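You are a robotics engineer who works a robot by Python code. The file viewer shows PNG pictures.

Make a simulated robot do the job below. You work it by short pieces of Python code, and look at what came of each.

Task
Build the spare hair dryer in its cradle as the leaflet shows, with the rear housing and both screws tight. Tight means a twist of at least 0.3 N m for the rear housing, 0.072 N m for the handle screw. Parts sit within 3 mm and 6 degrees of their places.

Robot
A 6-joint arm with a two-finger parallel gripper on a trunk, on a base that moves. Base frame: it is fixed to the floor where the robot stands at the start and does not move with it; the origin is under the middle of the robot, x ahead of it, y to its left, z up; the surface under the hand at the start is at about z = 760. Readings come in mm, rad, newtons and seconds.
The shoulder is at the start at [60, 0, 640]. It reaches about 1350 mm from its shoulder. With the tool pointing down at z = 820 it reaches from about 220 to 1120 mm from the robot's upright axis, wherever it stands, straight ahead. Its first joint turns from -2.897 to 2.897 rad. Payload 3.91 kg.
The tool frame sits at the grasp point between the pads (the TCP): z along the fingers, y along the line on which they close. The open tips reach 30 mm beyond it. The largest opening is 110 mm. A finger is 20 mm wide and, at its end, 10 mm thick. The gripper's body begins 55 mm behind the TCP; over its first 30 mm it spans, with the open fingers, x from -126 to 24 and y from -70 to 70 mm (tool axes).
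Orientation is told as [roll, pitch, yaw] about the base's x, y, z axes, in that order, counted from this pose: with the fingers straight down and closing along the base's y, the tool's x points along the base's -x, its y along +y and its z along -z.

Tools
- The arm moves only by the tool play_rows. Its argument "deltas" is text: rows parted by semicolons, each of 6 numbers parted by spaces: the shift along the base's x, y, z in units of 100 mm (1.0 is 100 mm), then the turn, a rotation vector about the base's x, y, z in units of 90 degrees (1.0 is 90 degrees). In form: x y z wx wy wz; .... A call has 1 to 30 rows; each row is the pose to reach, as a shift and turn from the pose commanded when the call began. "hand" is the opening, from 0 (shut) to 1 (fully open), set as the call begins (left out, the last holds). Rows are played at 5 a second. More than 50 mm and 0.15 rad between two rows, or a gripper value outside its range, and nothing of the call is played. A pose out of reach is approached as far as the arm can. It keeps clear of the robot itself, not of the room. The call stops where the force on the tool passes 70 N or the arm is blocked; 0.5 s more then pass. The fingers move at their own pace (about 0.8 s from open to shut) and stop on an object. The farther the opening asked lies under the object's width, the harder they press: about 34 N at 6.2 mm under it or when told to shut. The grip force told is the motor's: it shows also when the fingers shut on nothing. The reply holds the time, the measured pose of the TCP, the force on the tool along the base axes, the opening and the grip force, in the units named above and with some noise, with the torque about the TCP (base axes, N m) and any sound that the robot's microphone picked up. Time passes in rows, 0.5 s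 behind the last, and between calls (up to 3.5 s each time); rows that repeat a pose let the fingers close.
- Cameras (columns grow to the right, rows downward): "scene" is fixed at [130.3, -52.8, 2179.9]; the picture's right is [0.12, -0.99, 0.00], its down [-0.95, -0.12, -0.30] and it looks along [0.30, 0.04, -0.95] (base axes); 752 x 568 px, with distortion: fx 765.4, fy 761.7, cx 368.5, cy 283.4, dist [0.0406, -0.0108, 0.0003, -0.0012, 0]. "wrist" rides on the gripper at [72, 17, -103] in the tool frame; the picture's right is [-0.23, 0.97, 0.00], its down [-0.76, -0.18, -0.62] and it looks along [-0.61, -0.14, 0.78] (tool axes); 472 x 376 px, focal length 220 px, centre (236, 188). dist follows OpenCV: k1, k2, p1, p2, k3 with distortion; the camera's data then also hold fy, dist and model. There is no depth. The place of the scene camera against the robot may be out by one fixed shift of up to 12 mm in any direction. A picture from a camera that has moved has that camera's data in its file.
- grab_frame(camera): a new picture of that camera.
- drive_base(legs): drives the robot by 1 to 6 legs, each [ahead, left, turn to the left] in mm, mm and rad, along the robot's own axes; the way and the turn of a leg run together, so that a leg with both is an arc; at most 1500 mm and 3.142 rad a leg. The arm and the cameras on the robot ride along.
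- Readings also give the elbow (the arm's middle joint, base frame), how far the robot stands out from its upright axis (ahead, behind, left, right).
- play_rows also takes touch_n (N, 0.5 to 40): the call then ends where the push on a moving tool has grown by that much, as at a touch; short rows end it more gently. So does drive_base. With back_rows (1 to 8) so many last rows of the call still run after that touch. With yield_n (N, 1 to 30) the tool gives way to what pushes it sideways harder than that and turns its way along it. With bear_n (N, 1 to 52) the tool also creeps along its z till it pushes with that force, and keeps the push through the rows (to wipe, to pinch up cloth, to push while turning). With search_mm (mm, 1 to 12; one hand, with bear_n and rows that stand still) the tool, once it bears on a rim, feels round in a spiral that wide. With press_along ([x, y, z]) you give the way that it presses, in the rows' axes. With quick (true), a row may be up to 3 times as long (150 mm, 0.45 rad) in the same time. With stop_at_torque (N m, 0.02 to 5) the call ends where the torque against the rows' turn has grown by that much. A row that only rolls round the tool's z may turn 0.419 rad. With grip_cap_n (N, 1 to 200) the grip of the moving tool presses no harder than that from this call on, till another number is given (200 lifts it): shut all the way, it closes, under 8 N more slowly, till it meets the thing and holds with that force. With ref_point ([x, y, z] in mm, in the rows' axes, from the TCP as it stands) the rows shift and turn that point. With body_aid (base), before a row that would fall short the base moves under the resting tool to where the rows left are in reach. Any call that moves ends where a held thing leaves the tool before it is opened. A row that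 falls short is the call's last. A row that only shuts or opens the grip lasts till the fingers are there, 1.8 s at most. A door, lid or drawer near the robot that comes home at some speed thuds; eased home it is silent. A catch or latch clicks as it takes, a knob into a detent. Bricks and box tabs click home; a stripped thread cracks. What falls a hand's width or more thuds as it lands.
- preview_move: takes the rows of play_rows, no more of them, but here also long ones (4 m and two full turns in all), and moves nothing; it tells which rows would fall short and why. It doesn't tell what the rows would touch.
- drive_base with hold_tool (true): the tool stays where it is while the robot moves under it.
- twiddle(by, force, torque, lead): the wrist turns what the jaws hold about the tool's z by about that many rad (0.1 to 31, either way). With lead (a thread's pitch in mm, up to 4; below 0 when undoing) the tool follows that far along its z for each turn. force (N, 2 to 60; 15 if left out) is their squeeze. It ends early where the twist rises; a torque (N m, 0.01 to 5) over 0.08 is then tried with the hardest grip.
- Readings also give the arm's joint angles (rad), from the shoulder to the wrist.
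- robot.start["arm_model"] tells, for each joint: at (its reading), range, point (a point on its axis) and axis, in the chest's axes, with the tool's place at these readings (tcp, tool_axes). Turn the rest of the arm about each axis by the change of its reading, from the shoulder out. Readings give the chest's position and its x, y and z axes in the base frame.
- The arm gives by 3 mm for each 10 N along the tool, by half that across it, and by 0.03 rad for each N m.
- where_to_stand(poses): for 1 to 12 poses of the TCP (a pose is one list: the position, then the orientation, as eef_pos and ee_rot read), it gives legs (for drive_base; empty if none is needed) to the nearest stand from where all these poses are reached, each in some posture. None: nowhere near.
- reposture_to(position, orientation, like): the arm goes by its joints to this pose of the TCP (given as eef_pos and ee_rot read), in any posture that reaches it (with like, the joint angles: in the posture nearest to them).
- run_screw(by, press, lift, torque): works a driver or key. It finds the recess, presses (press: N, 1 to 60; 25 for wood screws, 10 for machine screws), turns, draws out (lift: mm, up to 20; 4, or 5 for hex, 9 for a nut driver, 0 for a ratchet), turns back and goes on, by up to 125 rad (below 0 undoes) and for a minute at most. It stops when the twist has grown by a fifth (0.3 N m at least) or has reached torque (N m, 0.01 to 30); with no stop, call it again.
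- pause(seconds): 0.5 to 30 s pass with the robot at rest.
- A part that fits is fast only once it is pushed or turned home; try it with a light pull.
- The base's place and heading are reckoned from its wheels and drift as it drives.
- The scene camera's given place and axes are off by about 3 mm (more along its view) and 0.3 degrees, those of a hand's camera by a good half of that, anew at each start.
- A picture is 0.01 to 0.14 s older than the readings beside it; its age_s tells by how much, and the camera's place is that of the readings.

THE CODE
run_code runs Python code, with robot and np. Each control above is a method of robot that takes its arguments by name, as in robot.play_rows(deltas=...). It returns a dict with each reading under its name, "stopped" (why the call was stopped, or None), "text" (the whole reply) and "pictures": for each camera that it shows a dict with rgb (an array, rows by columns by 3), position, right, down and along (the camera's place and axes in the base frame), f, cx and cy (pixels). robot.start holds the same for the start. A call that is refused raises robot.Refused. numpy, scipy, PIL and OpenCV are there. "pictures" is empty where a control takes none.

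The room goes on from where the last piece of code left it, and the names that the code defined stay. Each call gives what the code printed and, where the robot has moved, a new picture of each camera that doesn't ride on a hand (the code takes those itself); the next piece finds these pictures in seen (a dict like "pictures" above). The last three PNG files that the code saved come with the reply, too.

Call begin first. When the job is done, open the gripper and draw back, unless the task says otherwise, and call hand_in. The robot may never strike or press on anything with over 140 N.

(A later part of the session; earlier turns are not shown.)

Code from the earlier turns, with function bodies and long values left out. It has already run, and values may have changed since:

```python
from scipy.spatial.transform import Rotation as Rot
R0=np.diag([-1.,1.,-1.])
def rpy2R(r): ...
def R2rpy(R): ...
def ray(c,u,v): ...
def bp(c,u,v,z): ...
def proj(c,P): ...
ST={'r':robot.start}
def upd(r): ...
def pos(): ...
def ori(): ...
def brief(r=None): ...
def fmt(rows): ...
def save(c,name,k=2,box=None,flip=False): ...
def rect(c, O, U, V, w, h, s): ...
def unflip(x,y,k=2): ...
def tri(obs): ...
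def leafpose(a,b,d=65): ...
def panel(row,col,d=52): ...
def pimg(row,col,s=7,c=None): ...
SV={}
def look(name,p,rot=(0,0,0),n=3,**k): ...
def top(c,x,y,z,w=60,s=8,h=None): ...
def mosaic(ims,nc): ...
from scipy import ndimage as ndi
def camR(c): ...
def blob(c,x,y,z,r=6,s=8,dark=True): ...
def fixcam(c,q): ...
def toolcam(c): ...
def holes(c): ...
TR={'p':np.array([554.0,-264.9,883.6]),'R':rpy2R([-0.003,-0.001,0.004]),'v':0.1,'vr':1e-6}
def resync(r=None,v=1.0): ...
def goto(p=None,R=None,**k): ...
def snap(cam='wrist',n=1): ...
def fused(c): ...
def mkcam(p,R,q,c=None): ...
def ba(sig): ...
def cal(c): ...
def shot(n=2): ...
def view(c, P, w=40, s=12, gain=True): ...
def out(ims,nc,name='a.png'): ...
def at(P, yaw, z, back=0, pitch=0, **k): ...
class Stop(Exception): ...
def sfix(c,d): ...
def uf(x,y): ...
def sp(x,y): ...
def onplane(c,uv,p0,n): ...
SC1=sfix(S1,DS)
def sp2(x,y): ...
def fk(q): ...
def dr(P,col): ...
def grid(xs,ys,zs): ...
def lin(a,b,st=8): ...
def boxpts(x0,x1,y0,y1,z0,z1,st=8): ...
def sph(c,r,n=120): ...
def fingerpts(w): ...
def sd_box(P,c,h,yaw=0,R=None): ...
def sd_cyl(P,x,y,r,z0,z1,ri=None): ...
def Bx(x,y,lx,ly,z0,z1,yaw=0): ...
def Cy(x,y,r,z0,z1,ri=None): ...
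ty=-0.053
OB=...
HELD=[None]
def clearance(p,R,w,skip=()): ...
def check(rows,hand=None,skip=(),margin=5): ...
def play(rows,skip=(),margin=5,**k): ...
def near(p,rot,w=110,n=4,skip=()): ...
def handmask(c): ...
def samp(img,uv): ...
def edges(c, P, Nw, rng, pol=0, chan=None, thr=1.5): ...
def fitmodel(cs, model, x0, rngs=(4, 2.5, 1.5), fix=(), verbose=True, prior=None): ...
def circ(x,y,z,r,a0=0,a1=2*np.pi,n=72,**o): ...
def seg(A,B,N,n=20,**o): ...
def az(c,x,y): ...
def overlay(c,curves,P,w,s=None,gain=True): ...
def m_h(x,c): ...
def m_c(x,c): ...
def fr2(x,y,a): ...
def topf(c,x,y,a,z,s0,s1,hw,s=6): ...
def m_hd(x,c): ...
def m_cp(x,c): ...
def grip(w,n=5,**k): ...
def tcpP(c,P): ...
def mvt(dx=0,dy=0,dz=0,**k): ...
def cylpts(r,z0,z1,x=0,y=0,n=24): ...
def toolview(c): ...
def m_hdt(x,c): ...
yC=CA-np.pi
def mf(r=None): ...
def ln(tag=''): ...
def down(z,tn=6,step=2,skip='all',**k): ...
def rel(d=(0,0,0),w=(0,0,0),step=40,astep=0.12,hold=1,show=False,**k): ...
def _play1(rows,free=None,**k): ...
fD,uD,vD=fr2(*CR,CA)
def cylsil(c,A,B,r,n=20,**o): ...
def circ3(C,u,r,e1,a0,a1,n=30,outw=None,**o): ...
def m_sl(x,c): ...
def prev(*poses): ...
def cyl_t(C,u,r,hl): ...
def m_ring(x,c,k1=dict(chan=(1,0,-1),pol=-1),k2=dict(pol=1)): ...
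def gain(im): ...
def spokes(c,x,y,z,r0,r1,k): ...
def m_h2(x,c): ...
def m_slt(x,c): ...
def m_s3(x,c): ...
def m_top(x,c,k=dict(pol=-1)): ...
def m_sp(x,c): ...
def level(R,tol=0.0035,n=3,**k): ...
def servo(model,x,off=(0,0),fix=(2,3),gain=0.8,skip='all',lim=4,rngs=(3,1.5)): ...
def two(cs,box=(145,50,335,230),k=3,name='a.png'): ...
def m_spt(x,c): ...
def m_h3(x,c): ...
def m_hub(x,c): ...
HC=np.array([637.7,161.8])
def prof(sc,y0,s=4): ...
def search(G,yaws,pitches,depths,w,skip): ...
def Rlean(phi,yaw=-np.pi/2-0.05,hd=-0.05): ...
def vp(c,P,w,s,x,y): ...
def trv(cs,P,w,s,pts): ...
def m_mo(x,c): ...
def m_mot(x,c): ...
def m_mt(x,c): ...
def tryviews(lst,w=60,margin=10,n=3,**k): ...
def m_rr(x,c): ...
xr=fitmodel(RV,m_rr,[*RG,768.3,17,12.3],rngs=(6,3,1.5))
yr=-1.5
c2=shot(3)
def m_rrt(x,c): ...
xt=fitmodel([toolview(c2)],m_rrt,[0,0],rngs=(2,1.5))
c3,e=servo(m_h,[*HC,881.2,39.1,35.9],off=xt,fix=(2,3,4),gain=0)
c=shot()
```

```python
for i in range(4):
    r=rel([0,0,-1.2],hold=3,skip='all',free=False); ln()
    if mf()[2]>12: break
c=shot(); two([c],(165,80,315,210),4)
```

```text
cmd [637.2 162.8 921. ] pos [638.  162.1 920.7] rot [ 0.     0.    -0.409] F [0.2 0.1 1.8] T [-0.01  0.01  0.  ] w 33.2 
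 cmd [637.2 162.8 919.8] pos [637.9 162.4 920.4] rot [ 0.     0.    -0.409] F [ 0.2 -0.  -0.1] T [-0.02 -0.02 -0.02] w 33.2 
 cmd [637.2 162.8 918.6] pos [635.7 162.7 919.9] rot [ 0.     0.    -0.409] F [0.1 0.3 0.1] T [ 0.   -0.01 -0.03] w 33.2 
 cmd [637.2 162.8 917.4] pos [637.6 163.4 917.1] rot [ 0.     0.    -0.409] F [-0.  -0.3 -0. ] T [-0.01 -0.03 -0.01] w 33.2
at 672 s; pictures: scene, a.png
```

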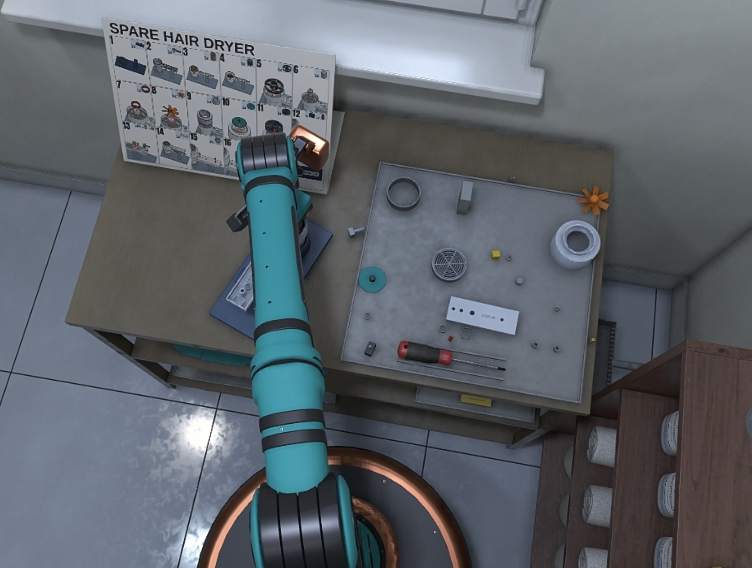

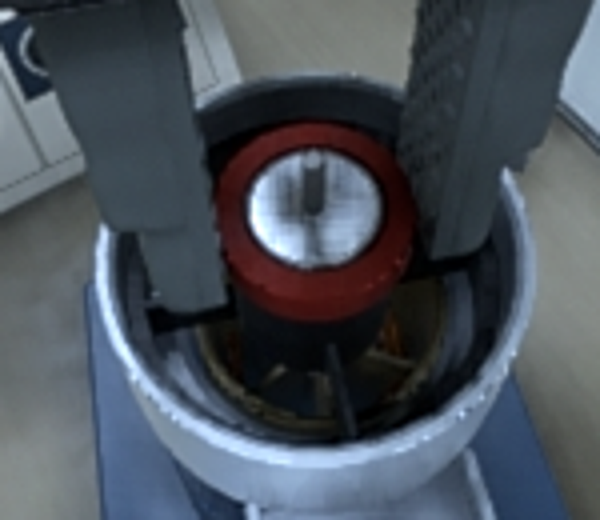

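```python
r=down(908,12,step=1); ln()
grip(42,5); HELD[0]=None; rel([0,0,30],step=6,skip='all'); grip(60,3)
OB['motorin']=Cy(*HC,17,880,893); OB['shaftin']=Cy(*HC,2,890,906)
SH=[]
for s,yaw,z in ((0,yC,945),(0,yC+1.1,945),(0,yC+2.3,945),(0,yC-1.2,945),(0,yC-2.0,945),(-30,yC,945)):
    goto(fD(s,0,z),[0,0,yaw],hold=2); SH.append(shot(3))
def m_rm(x,c):
    a=az(c,x[0],x[1]); k=dict(chan=(1,-1,0)); return [circ(x[0],x[1],x[2],x[3],a-1.4,a+1.4,n=30,pol=-1,**k),circ(x[0],x[1],x[2],x[4],n=40,pol=1,**k)]
xrm=fitmodel(SH,m_rm,[*HC,892,16.5,12.3],rngs=(3,2,1.5))
out([overlay(c,m_rm(xrm,c),[*HC,895],50,5.2) for c in SH],6)
```

```text
cmd [637.2 162.8 913.7] pos [638.7 163.4 913.7] rot [-0.008  0.    -0.409] F [ 0.  -3.2 12.4] T [ 0.02 -0.02  0.01] w 33.2 stopped in row 12: the force on the tool changed by as much as was ask
fit [638.438 162.301 891.389  16.604  12.275] n [70, 70, 70, 70, 70, 70] mad [0.11, 0.29, 0.21, 0.3, 0.2, 0.4]
at 698 s; pictures: scene, a.png
```

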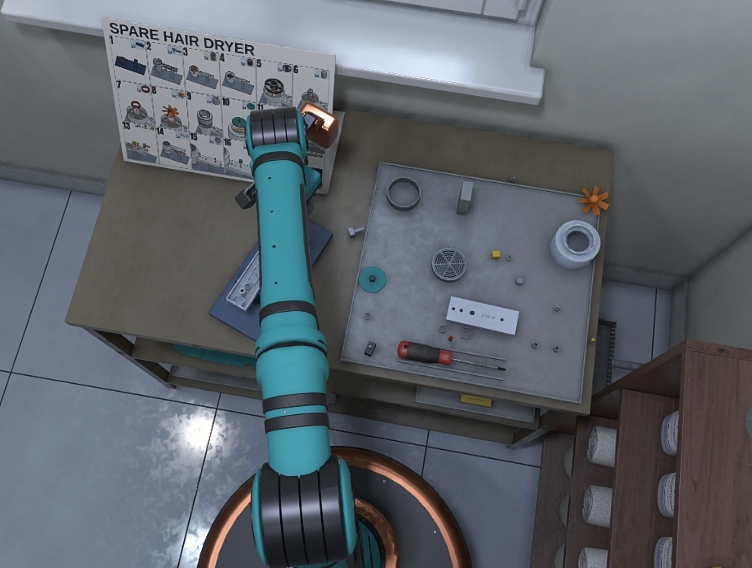

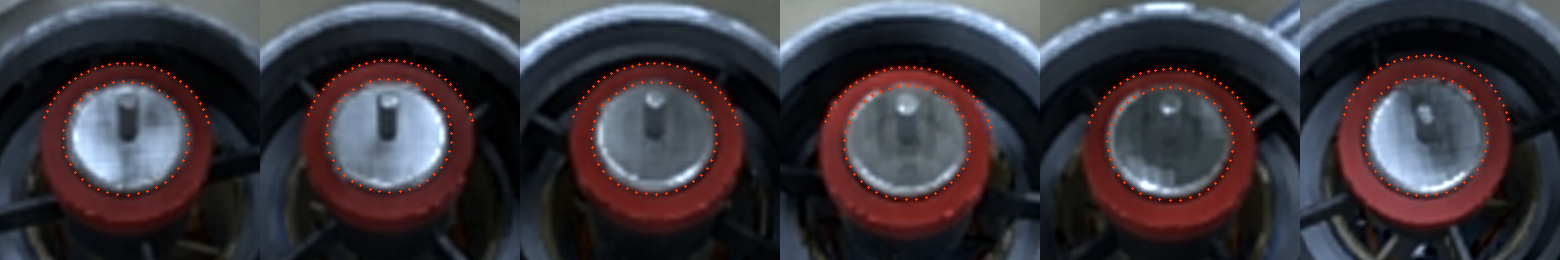

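```python
print('room corner',*tri([(SV['t2'],uf(1057,355)),(SV['t3'],uf(1008,267)),(SC1,(672,283))]))
MC=np.array(xrm[:2])
goto([660,0,960],[0,0,0]); goto([760,-400,930],[0,0,0])
FV=tryviews([([790,-426,868],[0,0,0]),([811,-426,868],[0,0,-1.4]),([811,-426,868],[0,0,-2.1]),([775,-426,880],[0,0,0]),([811,-426,868],[0,0,1.4]),([811,-426,868],[0,0,2.4])])
out([view(c,[811,-426,775],80,5) for c in FV],3)
```

```text
room corner [ 882.206 -804.565  192.653] [array([-1.6, -4.5]), array([ 1.5, -0.8]), array([ 3.8, -6.5])]
at 718 s; pictures: scene, a.png
```

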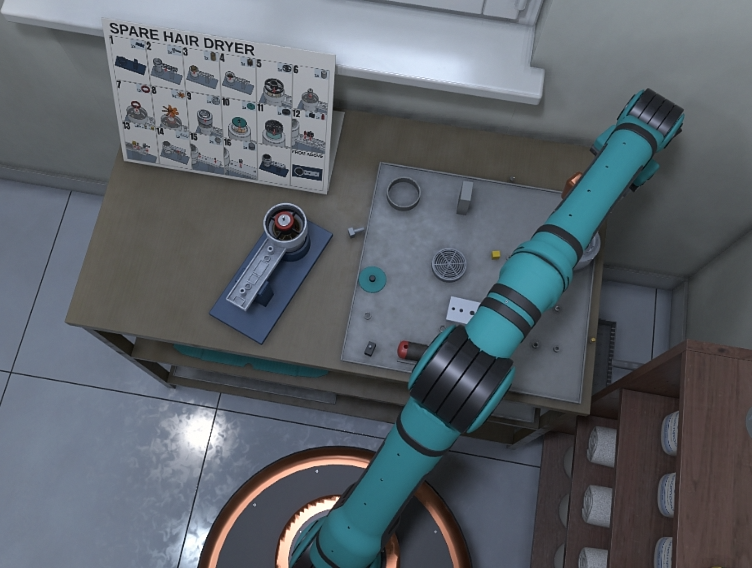

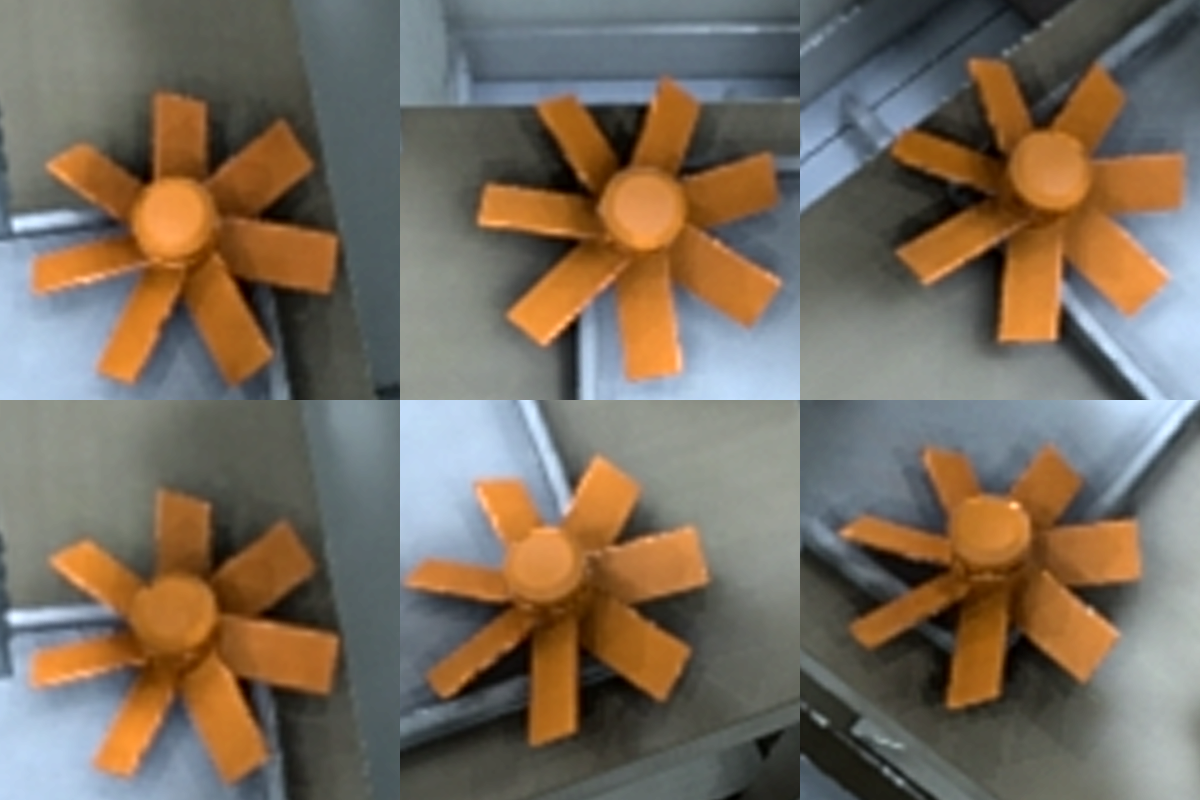

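```python
Pf=[811,-426,775]
ft,e=trv(FV,Pf,80,5,[(173,215),(644,205),(1050,166),(174,607),(544,560),(990,527)]); print(ft,e)
def m_fan(x,c):
    Rf=Rot.from_rotvec([x[3],x[4],0]).as_matrix()@Rot.from_euler('z',x[5]).as_matrix(); C=np.array(x[:3]); Rt,hw,hz=x[6:9]; k=dict(chan=(1,0,-1),pol=-1,thr=5); o=[]
    for i in range(7):
        a=2*np.pi*i/7; e=Rf@[np.cos(a),np.sin(a),0]; t=Rf@[-np.sin(a)*hw,np.cos(a)*hw,hz]; tn=t/np.linalg.norm(t)
        o+=[seg(C+e*17+t,C+e*Rt+t,tn,8,**k),seg(C+e*17-t,C+e*Rt-t,-tn,8,**k),seg(C+e*Rt-t*.8,C+e*Rt+t*.8,e,6,**k)]
    return o
# start from the silhouettes: coarse search by overlap
def fanscore(x):
    s=0
    for c,img in zip(FV,FI):
        Rf=Rot.from_rotvec([x[3],x[4],0]).as_matrix()@Rot.from_euler('z',x[5]).as_matrix(); a=2*np.pi*np.arange(7)/7
        r,u=np.meshgrid(np.linspace(14,x[6]-1,6),np.linspace(-.8,.8,4)); r=r.ravel();u=u.ravel()
        P=np.concatenate([np.stack([r*np.cos(b)-u*x[7]*np.sin(b),r*np.sin(b)+u*x[7]*np.cos(b),u*x[8]],1) for b in a])@Rf.T+x[:3]
        s+=samp(img,proj(c,P)).mean()
    return -s/len(FV)
FI=[ndi.gaussian_filter(((c['rgb'][...,0].astype(float)-c['rgb'][...,2])>45).astype(float),1.2) for c in FV]
from scipy.optimize import minimize
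best=[]
for ph in np.arange(0,0.9,0.15):
    for hz in (-3.5,3.5):
        f=lambda y: fanscore(np.r_[y[:3],y[3:6]/30,30,5,hz])
        s=minimize(f,np.r_[ft[:2],ft[2]-8,0,0,ph*30],method='Powell',options=dict(maxiter=4)); best.append((s.fun,np.r_[s.x[:3],s.x[3:6]/30,30,5,hz]))
best.sort(key=lambda a:a[0]); print(best[0],best[3])
xf=fitmodel(FV,m_fan,best[0][1],rngs=(2.5,1.5,1.2))
af=Rot.from_rotvec([xf[3],xf[4],0]).as_matrix()[:,2]; print('axis',af,np.degrees(np.arccos(af[2])),'top along axis',(ft-xf[:3])@af,'off',(ft-xf[:3])-af*((ft-xf[:3])@af))
out([overlay(c,m_fan(xf,c),xf[:3],80,5) for c in FV],3)
```

```text
[ 803.082 -419.542  788.557] [array([-0.1,  0.7]), array([-0.2,  0.4]), array([-0.9, -1. ]), array([ 0.3, -0.2]), array([-0.9, -0.1]), array([1.1, 0.1])]
(np.float64(-0.8411689378167297), array([ 806.255, -419.11 ,  759.694,   -1.563,   -0.888,    0.623,   30.   ,    5.   ,   -3.5  ])) (np.float64(-0.8087548909982325), array([ 804.471, -420.963,  773.   ,   -0.183,   -0.101,    0.72 ,   30.   ,    5.   ,    3.5  ]))
fit [ 808.251 -419.711  757.72    -1.555   -0.988    0.714   32.862    5.069   -4.268] n [78, 55, 36, 75, 60, 54] mad [0.72, 0.49, 0.57, 0.63, 0.53, 0.72]
axis [-0.517  0.813 -0.268] 105.54662672264817 top along axis -5.4570434112410915 off [-7.989  4.605 29.375]
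at 718 s; pictures: a.png
```

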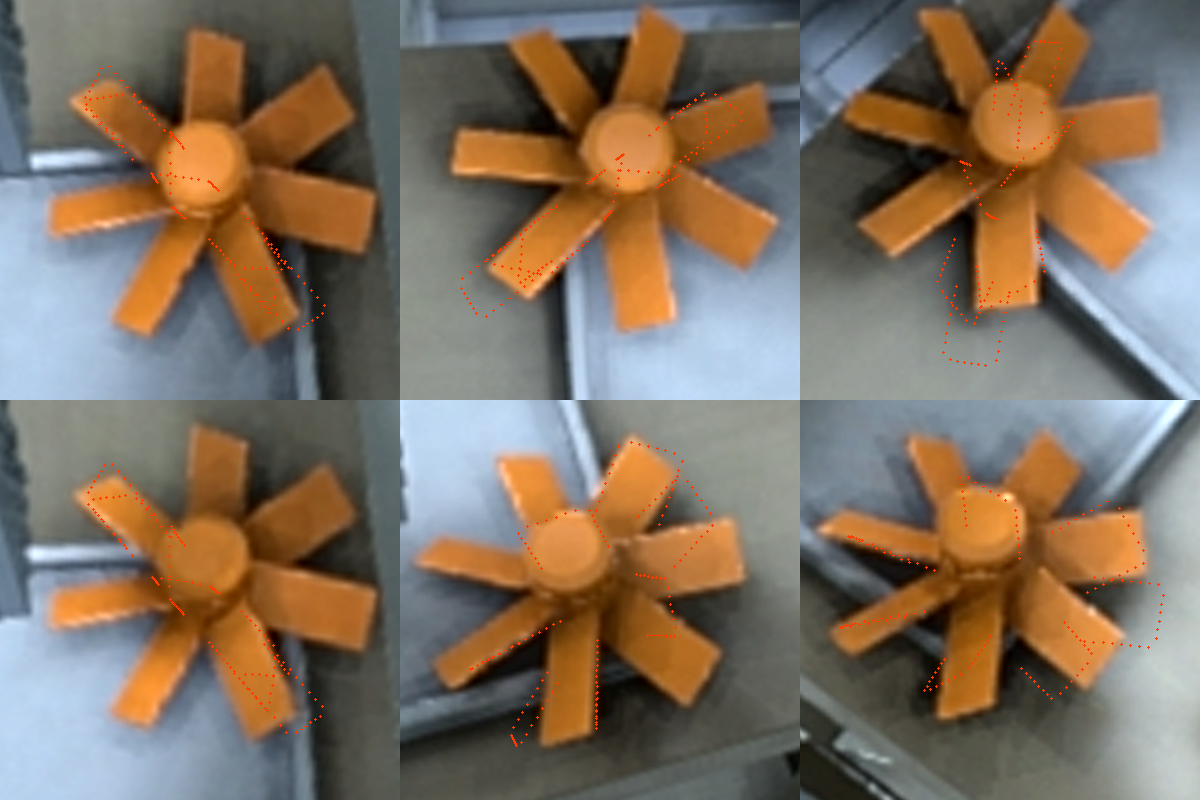

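```python
cand=[b for b in best if np.hypot(*b[1][3:5])<0.5]
xf=fitmodel(FV,m_fan,cand[0][1],rngs=(2.5,1.5,1.2))
af=Rot.from_rotvec([xf[3],xf[4],0]).as_matrix()[:,2]; print('axis',af,np.degrees(np.arccos(af[2])),'top along axis',(ft-xf[:3])@af,'off',(ft-xf[:3])-af*((ft-xf[:3])@af))
def m_fh(x,c): return [circ3(xf[:3]+af*x[0],af,x[1],np.array([1.,0,0]),0,6.2,n=30)]
out([overlay(c,m_fan(xf,c)+m_fh([14.5,8.5],c),xf[:3],80,6) for c in FV[3:]],3)
```

```text
fit [ 804.114 -421.027  774.083   -0.116   -0.087    0.721   30.576    5.013    3.441] n [154, 154, 154, 148, 154, 154] mad [0.1, 0.2, 0.7, 0.2, 0.5, 0.6]
axis [-0.087  0.116  0.989] 8.328817471388652 top along axis 14.583773026932814 off [ 0.238 -0.203  0.045]
at 718 s; pictures: a.png
```

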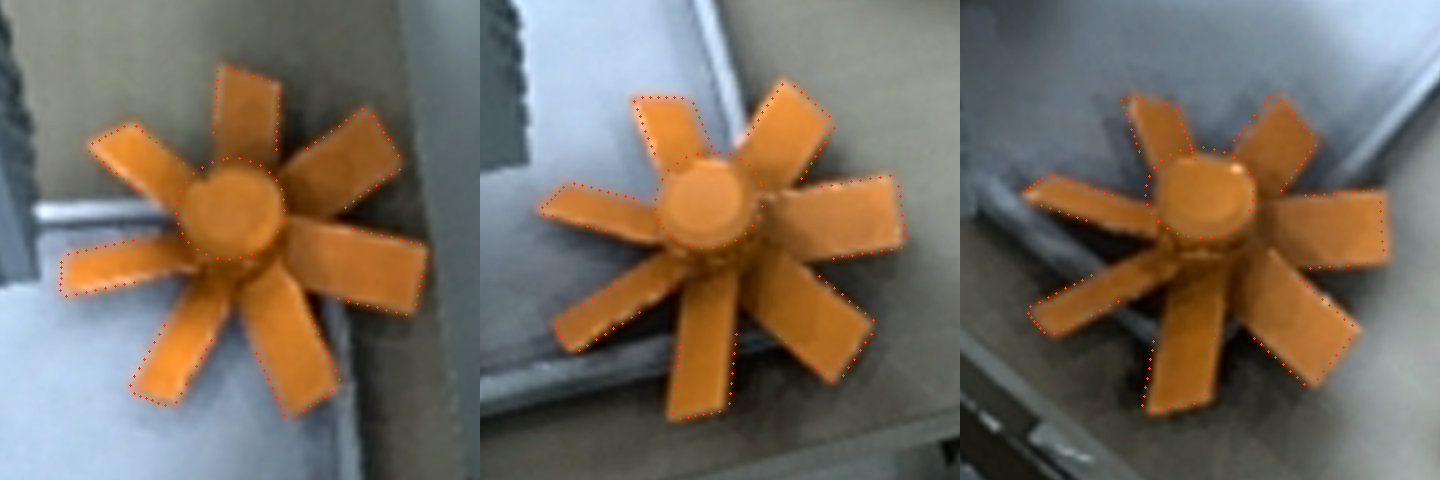

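```python
OB['rwall']=Bx(500,-1000,3000,400,0,2500,ty)
Rtilt=Rot.from_rotvec([xf[3],xf[4],0]).as_matrix(); yg=xf[5]+2*np.pi/7-np.pi
Rf_=Rtilt@rpy2R([0,0,yg]); pf=xf[:3]+af*(5.8+30)
goto([800,-415,870],[0,0,0.4]); goto(pf+af*45,Rf_); grip(28,5)
goto(pf+af*12,Rf_,step=5,touch_n=3,skip=('fan',),hold=2); level(Rf_)
c=shot(3); x=fitmodel([c],m_fan,xf,fix=(2,3,4,6,7,8),rngs=(2,1.2)); e=tcpP(c,x[:3]); print(e)
mvt(e[0]*.7,e[1]*.7,e[2]-35.8,step=2,touch_n=2,skip=('fan',),hold=2,show=True)
c=shot(3); x=fitmodel([c],m_fan,xf,fix=(2,3,4,6,7,8),rngs=(2,1.2)); e=tcpP(c,x[:3]); print(e)
grip(0,8,grip_cap_n=20); ln()
rel(af*25,step=3,skip='all',hold=2,touch_n=5,show=True)
c2=shot(3)
def m_fant(x,c):
    c_=dict(c); return [(P@R0,(N[0]@R0,N[1]@R0),o) for P,N,o in m_fan(x,c)]
# fan pose in an 'upright tool' frame (R0 flips it to tool axes)
xft=fitmodel([toolview(c2)],m_fant,[0,0,-35.8,0,0,np.pi,*xf[6:]],fix=(6,7,8),rngs=(2,1.2))
two([c,c2],(165,80,315,210),4)
```

```text
fit [ 804.821 -421.65   774.083   -0.116   -0.087    0.723   30.576    5.013    3.441] n [104] mad [0.19]
[-0.306 -0.036 47.678]
 cmd [ 801.  -417.3  809.7] pos [ 800.  -417.5  809.9] rot [ 0.085 -0.123 -1.526] F [-0.4 -0.4 -0.4] T [0.01 0.01 0.01] w 28.1 
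fit [ 804.686 -421.703  774.083   -0.116   -0.087    0.723   30.576    5.013    3.441] n [96] mad [0.19]
[ 0.216  0.926 36.404]
 cmd [ 801.  -417.3  809.7] pos [ 800.3 -417.3  810.2] rot [ 0.083 -0.122 -1.525] F [ 0.5 -0.1  0.7] T [-0.02 -0.01  0.01] w 15.0 
 cmd [ 798.8 -414.5  834.3] pos [ 798.9 -415.2  833.7] rot [ 0.083 -0.12  -1.525] F [-0.1 -0.2 -0.2] T [-0.02  0.01  0.  ] w 15.0 
fit [ -0.241  -0.329 -36.493  -0.003  -0.002   3.14   30.576   5.013   3.441] n [91] mad [0.19]
at 739 s; pictures: scene, a.png
```

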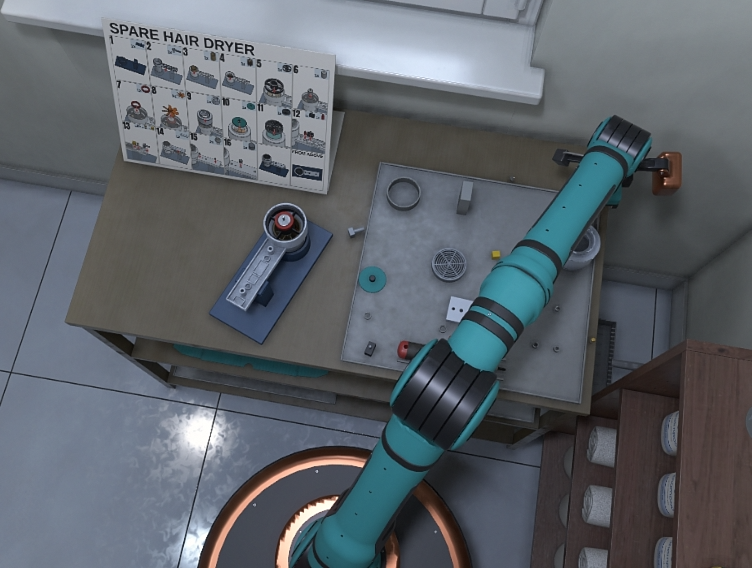

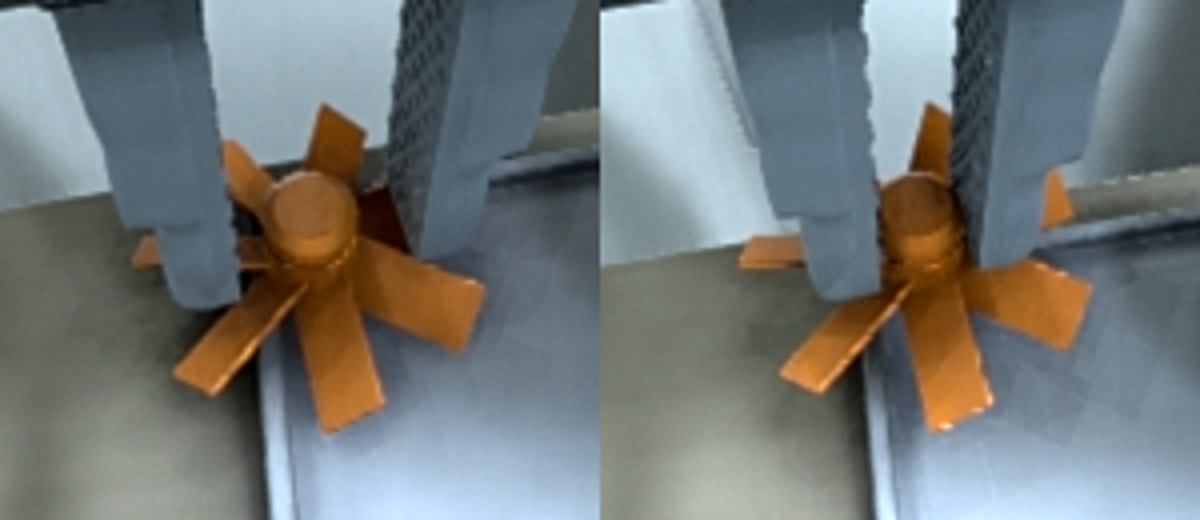

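```python
del OB['fan']; HELD[0]=cylpts(31,32,45)
rel([0,0,70],step=20,skip=('trim','tray')); goto([750,-270,890],[0,0,-1.5],step=25); goto([750,-270,822],step=15,hold=2)
r=down(800,2,step=1); ln(); zfb=TR['p'][2]-766; print(zfb)
rel([0,0,170],step=30,skip=('tray',))
goto([*MC,975],[0,0,yC],step=30); goto([*MC,906+zfb+3],step=5,hold=2,skip=('shaftin',)); level([0,0,yC]); ln()
def m_rm2(x,c):
    a=az(c,x[0],x[1]); k=dict(chan=(1,-1,0))
    return [circ(x[0],x[1],881.2,35.9,a+2.3,a+4.2,n=30,pol=1),circ(x[0],x[1],881.2,39.1,a+1.3,a+2.0,n=20,pol=-1),circ(x[0],x[1],881.2,39.1,a+4.3,a+5.0,n=20,pol=-1)]
xrim=fitmodel(SH,m_rm2,[*HC,881.2],fix=(2,),rngs=(2,1.5)); print(MC-xrim[:2])
c3,e=servo(m_rm2,[*HC,881.2],fix=(2,),gain=0)
two([c3],(165,60,315,210),5)
```

```text
cmd [ 749.9 -270.   805.1] pos [ 750.7 -269.6  805.1] rot [ 0.    -0.005 -1.494] F [ 0.3 -0.5  2.1] T [-0.02 -0.05  0.01] w 15.0 stopped in row 20: the force on the tool changed by as much as was ask
39.10000000000002
 cmd [638.4 162.2 948.2] pos [638.3 161.6 948.5] rot [-0.002 -0.001 -0.407] F [ 0.5 -0.2  0. ] T [0.01 0.03 0.02] w 15.0 
fit [637.845 161.683 881.2  ] n [58, 58, 57, 57, 55, 70] mad [0.31, 0.51, 0.39, 0.29, 0.39, 0.2]
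[0.593 0.618]
target in tool [-0.03 -0.13 67.53] world [638.1 161.6]
at 756 s; pictures: scene, a.png
```

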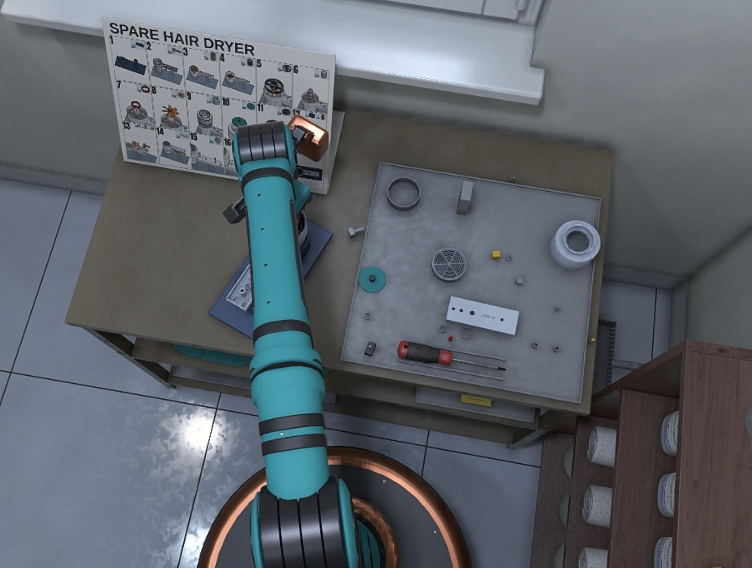

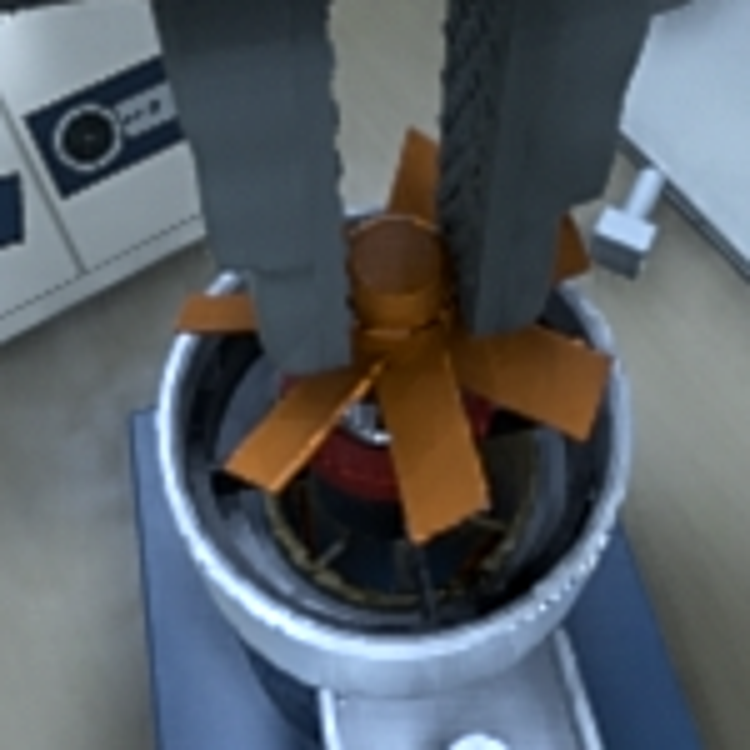

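```python
mvt(-0.5,0.8,0,skip='all',hold=2)
c3,e=servo(m_rm2,[*HC,881.2],fix=(2,),gain=0)
r=down(925,3,step=0.8); ln()
c=shot(); two([c],(165,60,315,210),4)
```

```text
target in tool [ 0.68 -1.03 67.82] world [637.8 162.1]
 cmd [639.1 162.7 936. ] pos [639.6 162.9 936. ] rot [-0.003 -0.001 -0.407] F [-0.4 -1.1  3.3] T [-0.05  0.07 -0.01] w 15.0 stopped in row 21: the force on the tool changed by as much as was ask heard: snap
at 762 s; pictures: scene, a.png
```

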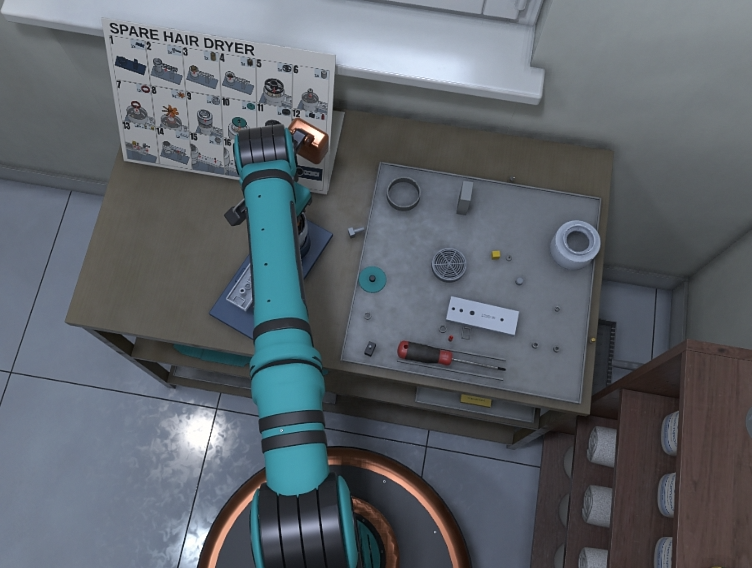

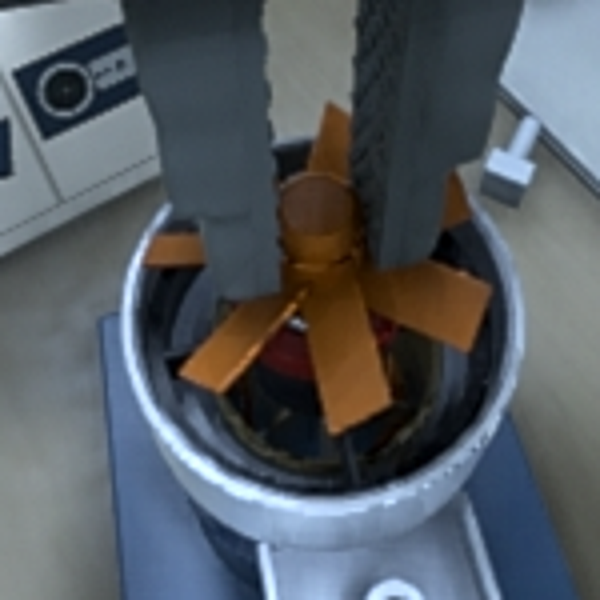

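```python
r=down(TR['p'][2]-6,9,step=0.8); ln()
grip(28,5); HELD[0]=None; ln(); rel([0,0,35],step=6,skip='all'); grip(110,5)
OB['fanin']=Cy(*MC,31,896,905); OB['fanhub']=Cy(*MC,8,896,916)
cf=shot(3)
goto([660,0,975],[0,0,0]); goto([680,-380,930],[0,0,0])
RH=tryviews([([697,-384,880],[0,0,0]),([735,-384,880],[0,0,0]),([697,-384,880],[0,0,-1.4]),([697,-384,880],[0,0,-2.0]),([697,-384,880],[0,0,1.2]),([697,-384,880],[0,0,2.4])])
def m_rh(x,c):
    a=az(c,x[0],x[1]); return [circ(x[0],x[1],766,x[2],a+2.1,a+4.2,n=40,pol=0),circ(x[0],x[1],x[3],x[2],a-1.7,a-0.7,n=20,pol=-1),circ(x[0],x[1],x[3],x[2],a+0.7,a+1.7,n=20,pol=-1),circ(x[0],x[1],x[4],x[5],a+1.8,a+4.5,n=40,pol=1)]
xrh=fitmodel(RH,m_rh,[697,-384,43,815,826,25],rngs=(4,2.5,1.5))
out([overlay(c,m_rh(xrh,c),[*xrh[:2],805],115,4.2) for c in RH[:5]]+[view(cf,[*MC,895],115,4.2)],3)
```

```text
cmd [639.1 162.7 936.1] pos [639.7 162.6 936.1] rot [-0.003 -0.001 -0.407] F [-0.6 -1.4  1.8] T [-0.05 -0.04 -0.02] w 15.0 stopped in row 8: the force on the tool changed by as much as was aske
 cmd [639.1 162.7 936.1] pos [640.2 161.2 937.3] rot [-0.003 -0.001 -0.407] F [0.3 0.1 0.4] T [0.   0.01 0.  ] w 27.9 
fit [ 696.759 -385.174   42.137  816.224  834.322   27.795] n [103, 96, 111, 107, 109, 107] mad [0.5, 0.29, 0.29, 0.39, 0.29, 0.2]
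at 791 s; pictures: scene, a.png
```

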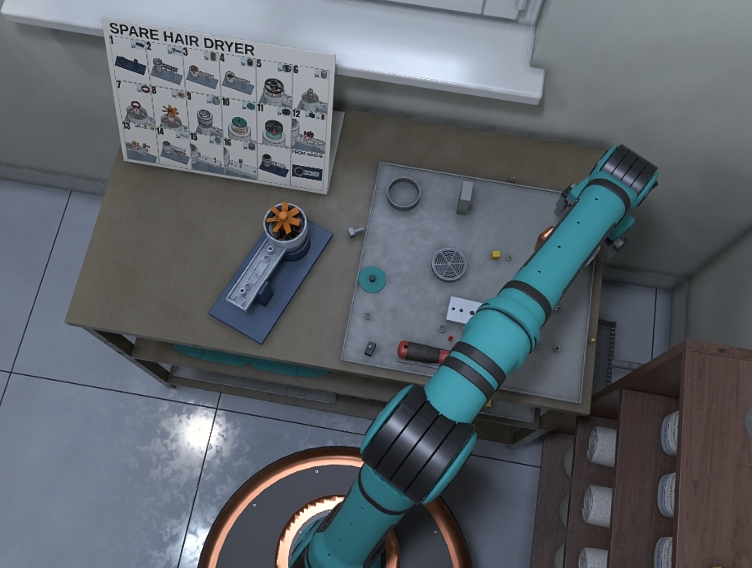

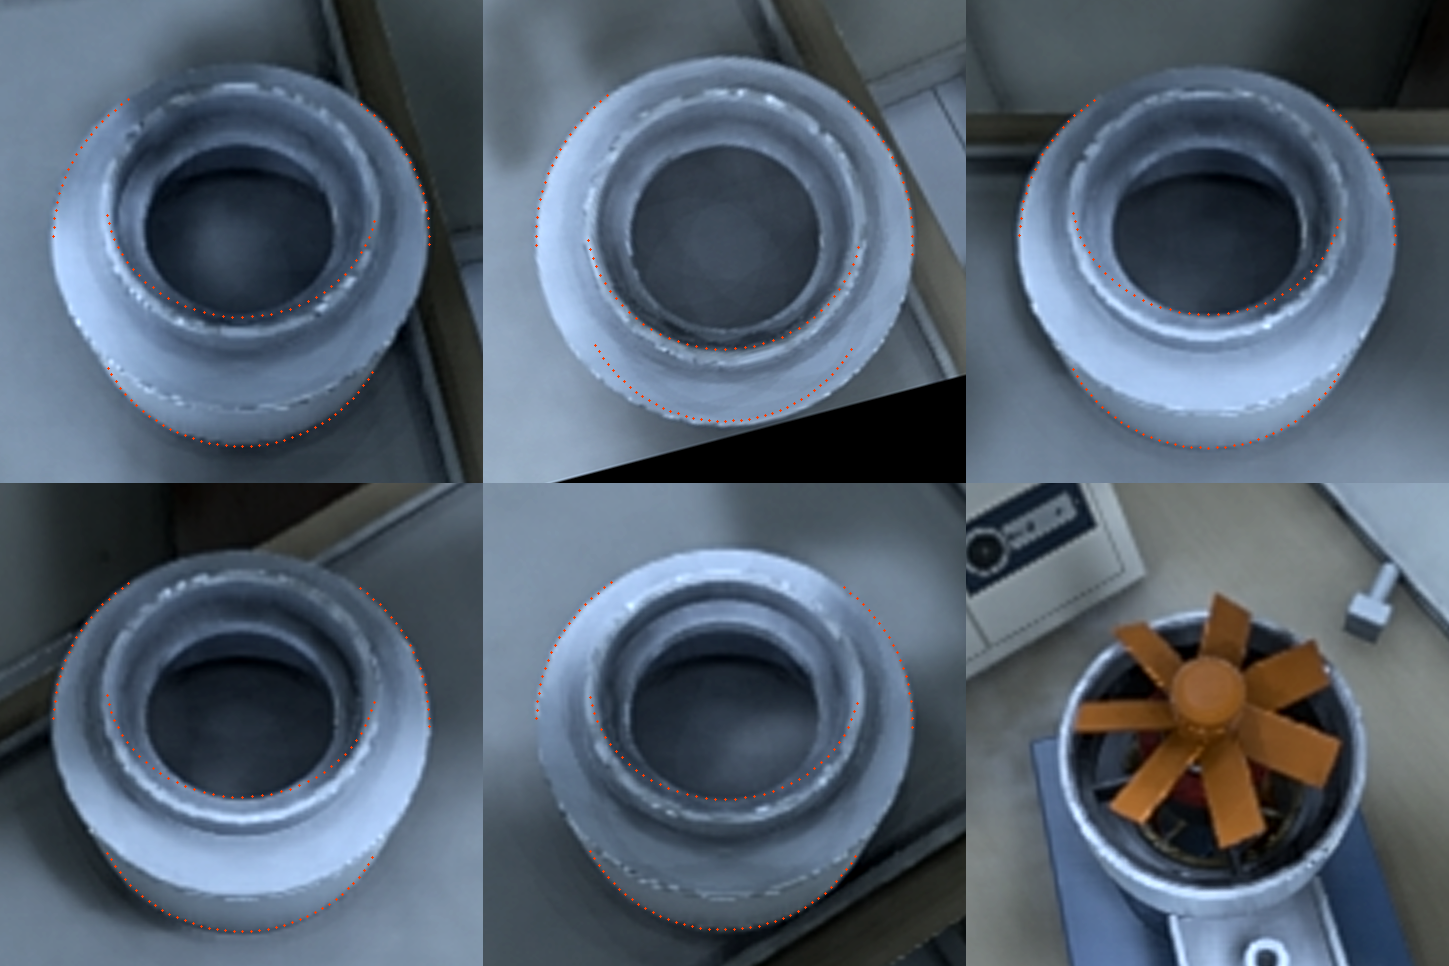

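```python
OB['rear']=Cy(*xrh[:2],42.6,760,834)
goto([*xrh[:2],880],[0,0,1.2])
goto([*xrh[:2],826],step=6,touch_n=3,hold=2); level([0,0,1.2]); ln()
c,e=servo(m_rh,xrh,fix=(2,3,4,5))
grip(0,8,grip_cap_n=200); ln(); print(ST['r']['gripper_force']); zg=TR['p'][2]
rel([0,0,25],step=4,skip='all',hold=2,touch_n=6,show=True)
del OB['rear']; HELD[0]=cylpts(42.5,-8,zg-766)
c2=shot(3)
def m_rht(x,c):
    z0=zg-766
    return [circ(x[0],x[1],z0,42.14,-0.8,1.0,n=30,pol=0),circ(x[2],x[3],zg-834.3,27.8,-1.2,1.4,n=40,pol=1)]
xt=fitmodel([toolview(c2)],m_rht,[0,0,0,0],rngs=(2,1.5))
two([c,c2],(145,50,335,230),3)
```

```text
cmd [ 696.7 -385.1  826.1] pos [ 695.9 -384.2  827.3] rot [0.002 0.001 1.203] F [ 0.1  0.1 -0. ] T [-0.02 -0.01 -0.03] w 110.0 
target in tool [ -1.18  -2.86 785.22] world [ 697.  -384.6]
 cmd [ 699.  -385.   826.4] pos [ 698.2 -384.8  828.6] rot [ 0.002 -0.004  1.202] F [-0.  -0.1 -0.1] T [-0.02  0.01  0.01] w 83.6 
34.0
 cmd [ 699.  -385.   851.5] pos [ 699.2 -384.8  852.2] rot [ 0.002 -0.004  1.202] F [ 0.  -0.1 -0.2] T [ 0.   -0.02  0.03] w 83.6 
fit [ 0.648 -1.106 -0.421 -0.584] n [38] mad [0.45]
at 801 s; pictures: scene, a.png
```

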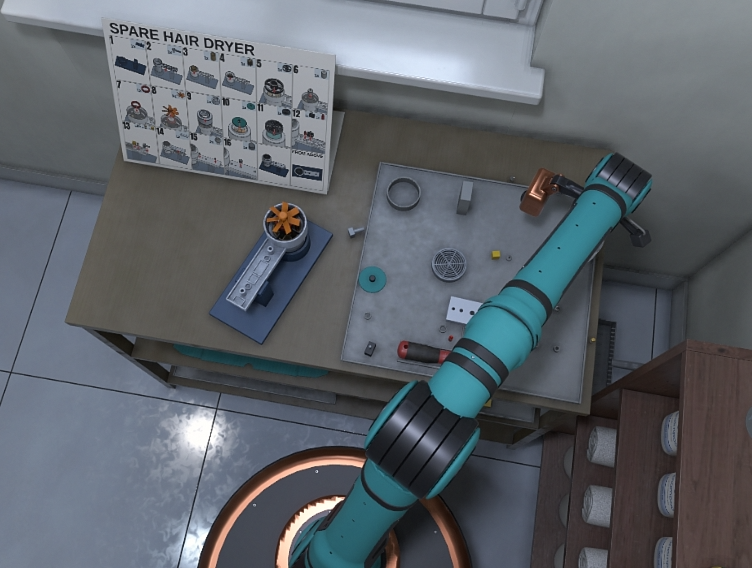

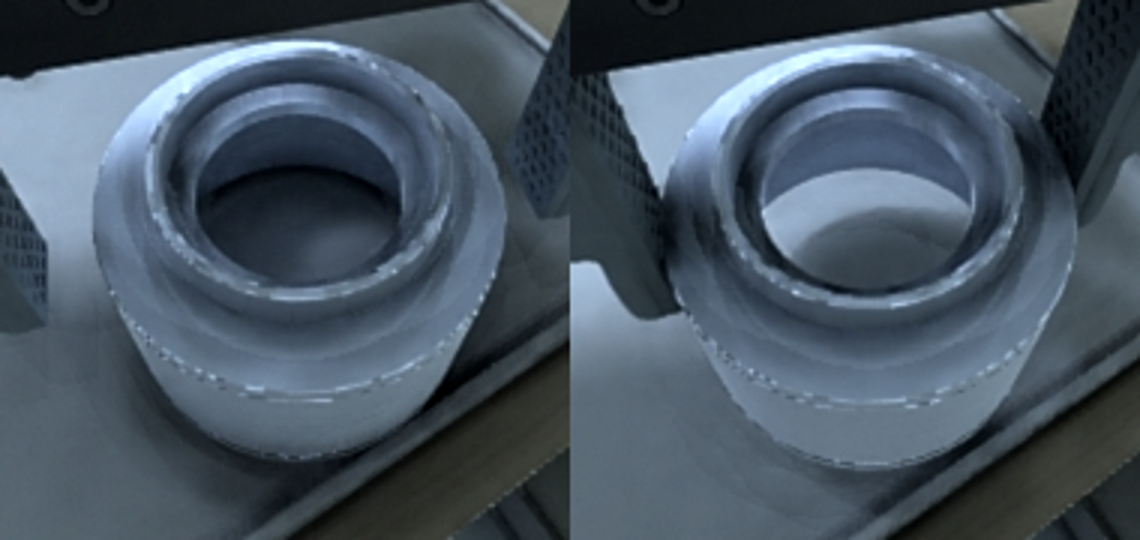

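```python
HC=np.array([637.9,161.8]); zb=61.0
rel([0,0,150],step=30,skip=('tray','trim'))
goto([640,-60,1000],[0,0,2.0],step=35); y0=2.9
Rq=rpy2R([0,0,y0]); pq=np.r_[HC,0]-Rq@np.array([0.5,0,0])
goto(pq+[0,0,1000],Rq,step=30); 
goto(pq+[0,0,975],step=8,hold=2,skip=('fanhub','fanin','shaftin'),touch_n=3); level(Rq); ln()
c=shot(3)
goto(pq+[0,0,950],step=4,hold=2,skip='all',touch_n=2); ln()
c2=shot(3); x=fitmodel([c],m_rm2,[*HC,881.2],fix=(2,),rngs=(2,1.5)); print(tcpP(c,x))
two([c,c2],(145,30,335,230),3)
```

```text
cmd [637.5 162.  974.9] pos [638.1 162.7 974.1] rot [-0.005  0.002  2.903] F [ 0.4 -0.3 -0.6] T [-0.06 -0.01  0.  ] w 83.6 
 cmd [637.4 161.9 950.1] pos [637.5 162.  950.7] rot [-0.007  0.003  2.903] F [-0.   0.4 -0.6] T [-0.05 -0.02 -0.01] w 83.6 
fit [638.782 160.698 881.2  ] n [17] mad [0.16]
[ 1.046  2.044 93.587]
at 814 s; pictures: scene, a.png
```

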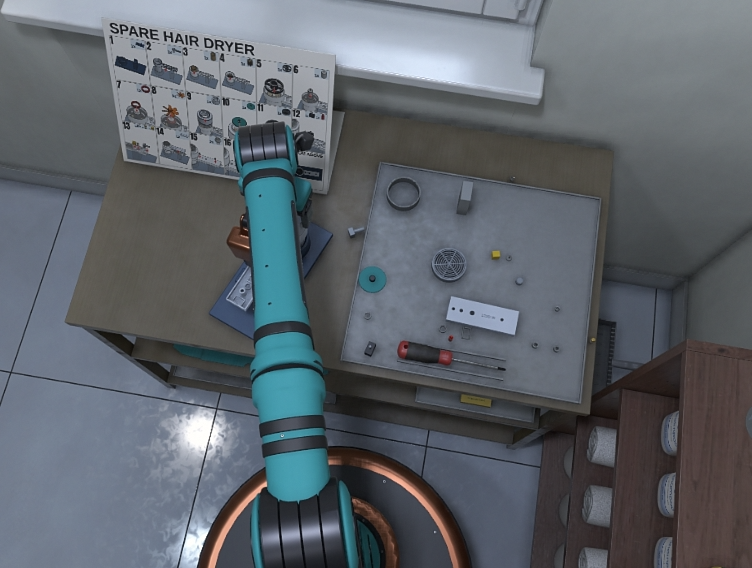

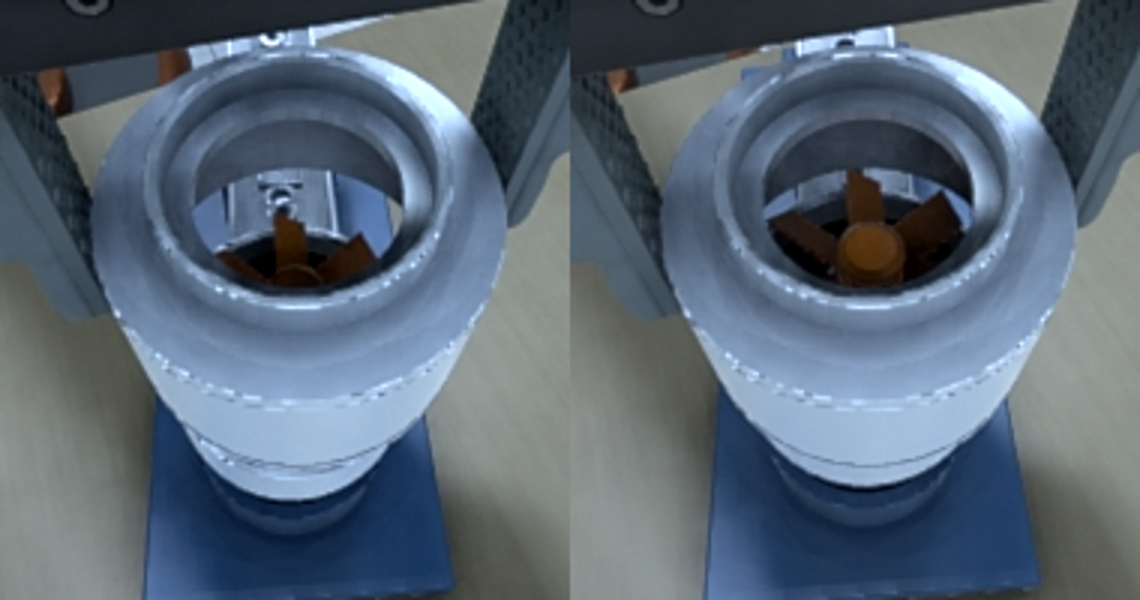

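```python
level(Rq,tol=0.003,n=4); ln()
r=down(925,4,step=1); ln()
c=shot(); two([c],(145,30,335,230),3)
```

```text
cmd [637.4 161.9 950.1] pos [637.2 162.4 950.7] rot [-0.005 -0.001  2.903] F [ 0.2 -0.3 -0.4] T [0.01 0.   0.  ] w 83.6 
 cmd [637.4 161.9 936.3] pos [637.4 163.4 936.3] rot [0.002 0.001 2.902] F [ 0.5 -1.2  0.9] T [-0.22  0.06  0.  ] w 83.6 stopped in row 16: the force on the tool changed by as much as was ask
at 821 s; pictures: scene, a.png
```

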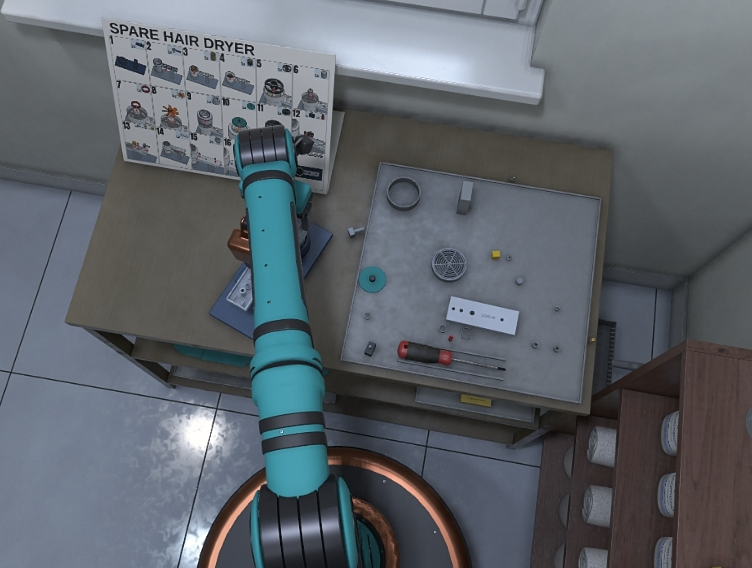

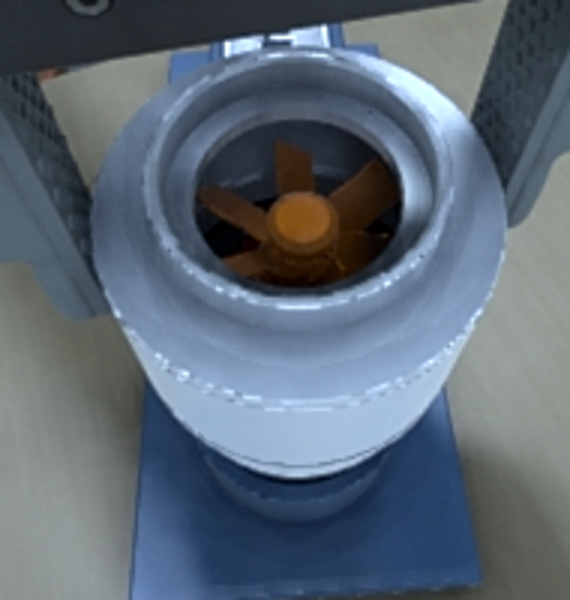

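```python
rel([0,-0.6,-0.5],hold=3,skip='all',free=False); ln()
def turn(a,astep=0.1,**k):
    n=int(np.ceil(abs(a)/astep)); ax=np.array([0,0,-1.])
    rows=[np.r_[0,0,0,ax*a*(i+1)/n] for i in range(n)]; rows+=[rows[-1]]*2
    return play(rows,skip='all',expect=True,**k)
for i in range(3):
    r=turn(0.5,bear_n=5,stop_at_torque=0.25); ln()
    if r['stopped']: print(r['stopped']); break
print(r['text'])
```

```text
cmd [637.4 161.3 935.8] pos [637.3 163.4 936.4] rot [0.002 0.001 2.902] F [ 0.5 -0.7  1.1] T [-0.21  0.05  0.03] w 83.6 
 cmd [637.2 163.1 936.2] pos [637.2 163.1 936.2] rot [-0.004 -0.003  2.404] F [ 0.6 -0.4  5. ] T [-0.23  0.23  0.09] w 83.6 
 cmd [637.5 163.3 936. ] pos [637.5 163.3 936. ] rot [-0.003 -0.003  1.9  ] F [ 1.3 -0.4  4.8] T [-0.05  0.34  0.08] w 83.6 
 cmd [638.5 161.5 936.3] pos [638.5 161.5 936.3] rot [ 0.002 -0.002  1.396] F [ 1.5 -0.6  3.7] T [ 0.06  0.27 -0.04] w 83.6 
time_s: 827.0
eef_pos: [638.5, 161.5, 936.3]
ee_rot: [0.002, -0.002, 1.396]
wrist_force: [0.9, -0.6, 3.7]
mean force: [1.52, -0.59, 3.7]
torque: [0.06, 0.27, -0.04]
grip_width: 83.6
gripper_force: 33.6
joint angles: [-0.272, 0.014, 0.0, 1.801, 0.002, 1.323, -1.126]
elbow: [113.4, 14.8, 1230.7]
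joints allow a turn about the tool's z of: [4.014, -1.745]
robot x, y, heading: [-2.4, -2.6, 0.0]
stands out: [697.0, 305.0, 305.0, 305.0]
chest position: [61.7, 0.4, 639.5]
chest axes: [[1.0, 0.0, -0.0029], [0.0, 1.0, -0.0006], [0.0029, 0.0006, 1.0]]
stops so far: 2, the hardest at 98 N
at 827 s; pictures: scene
```

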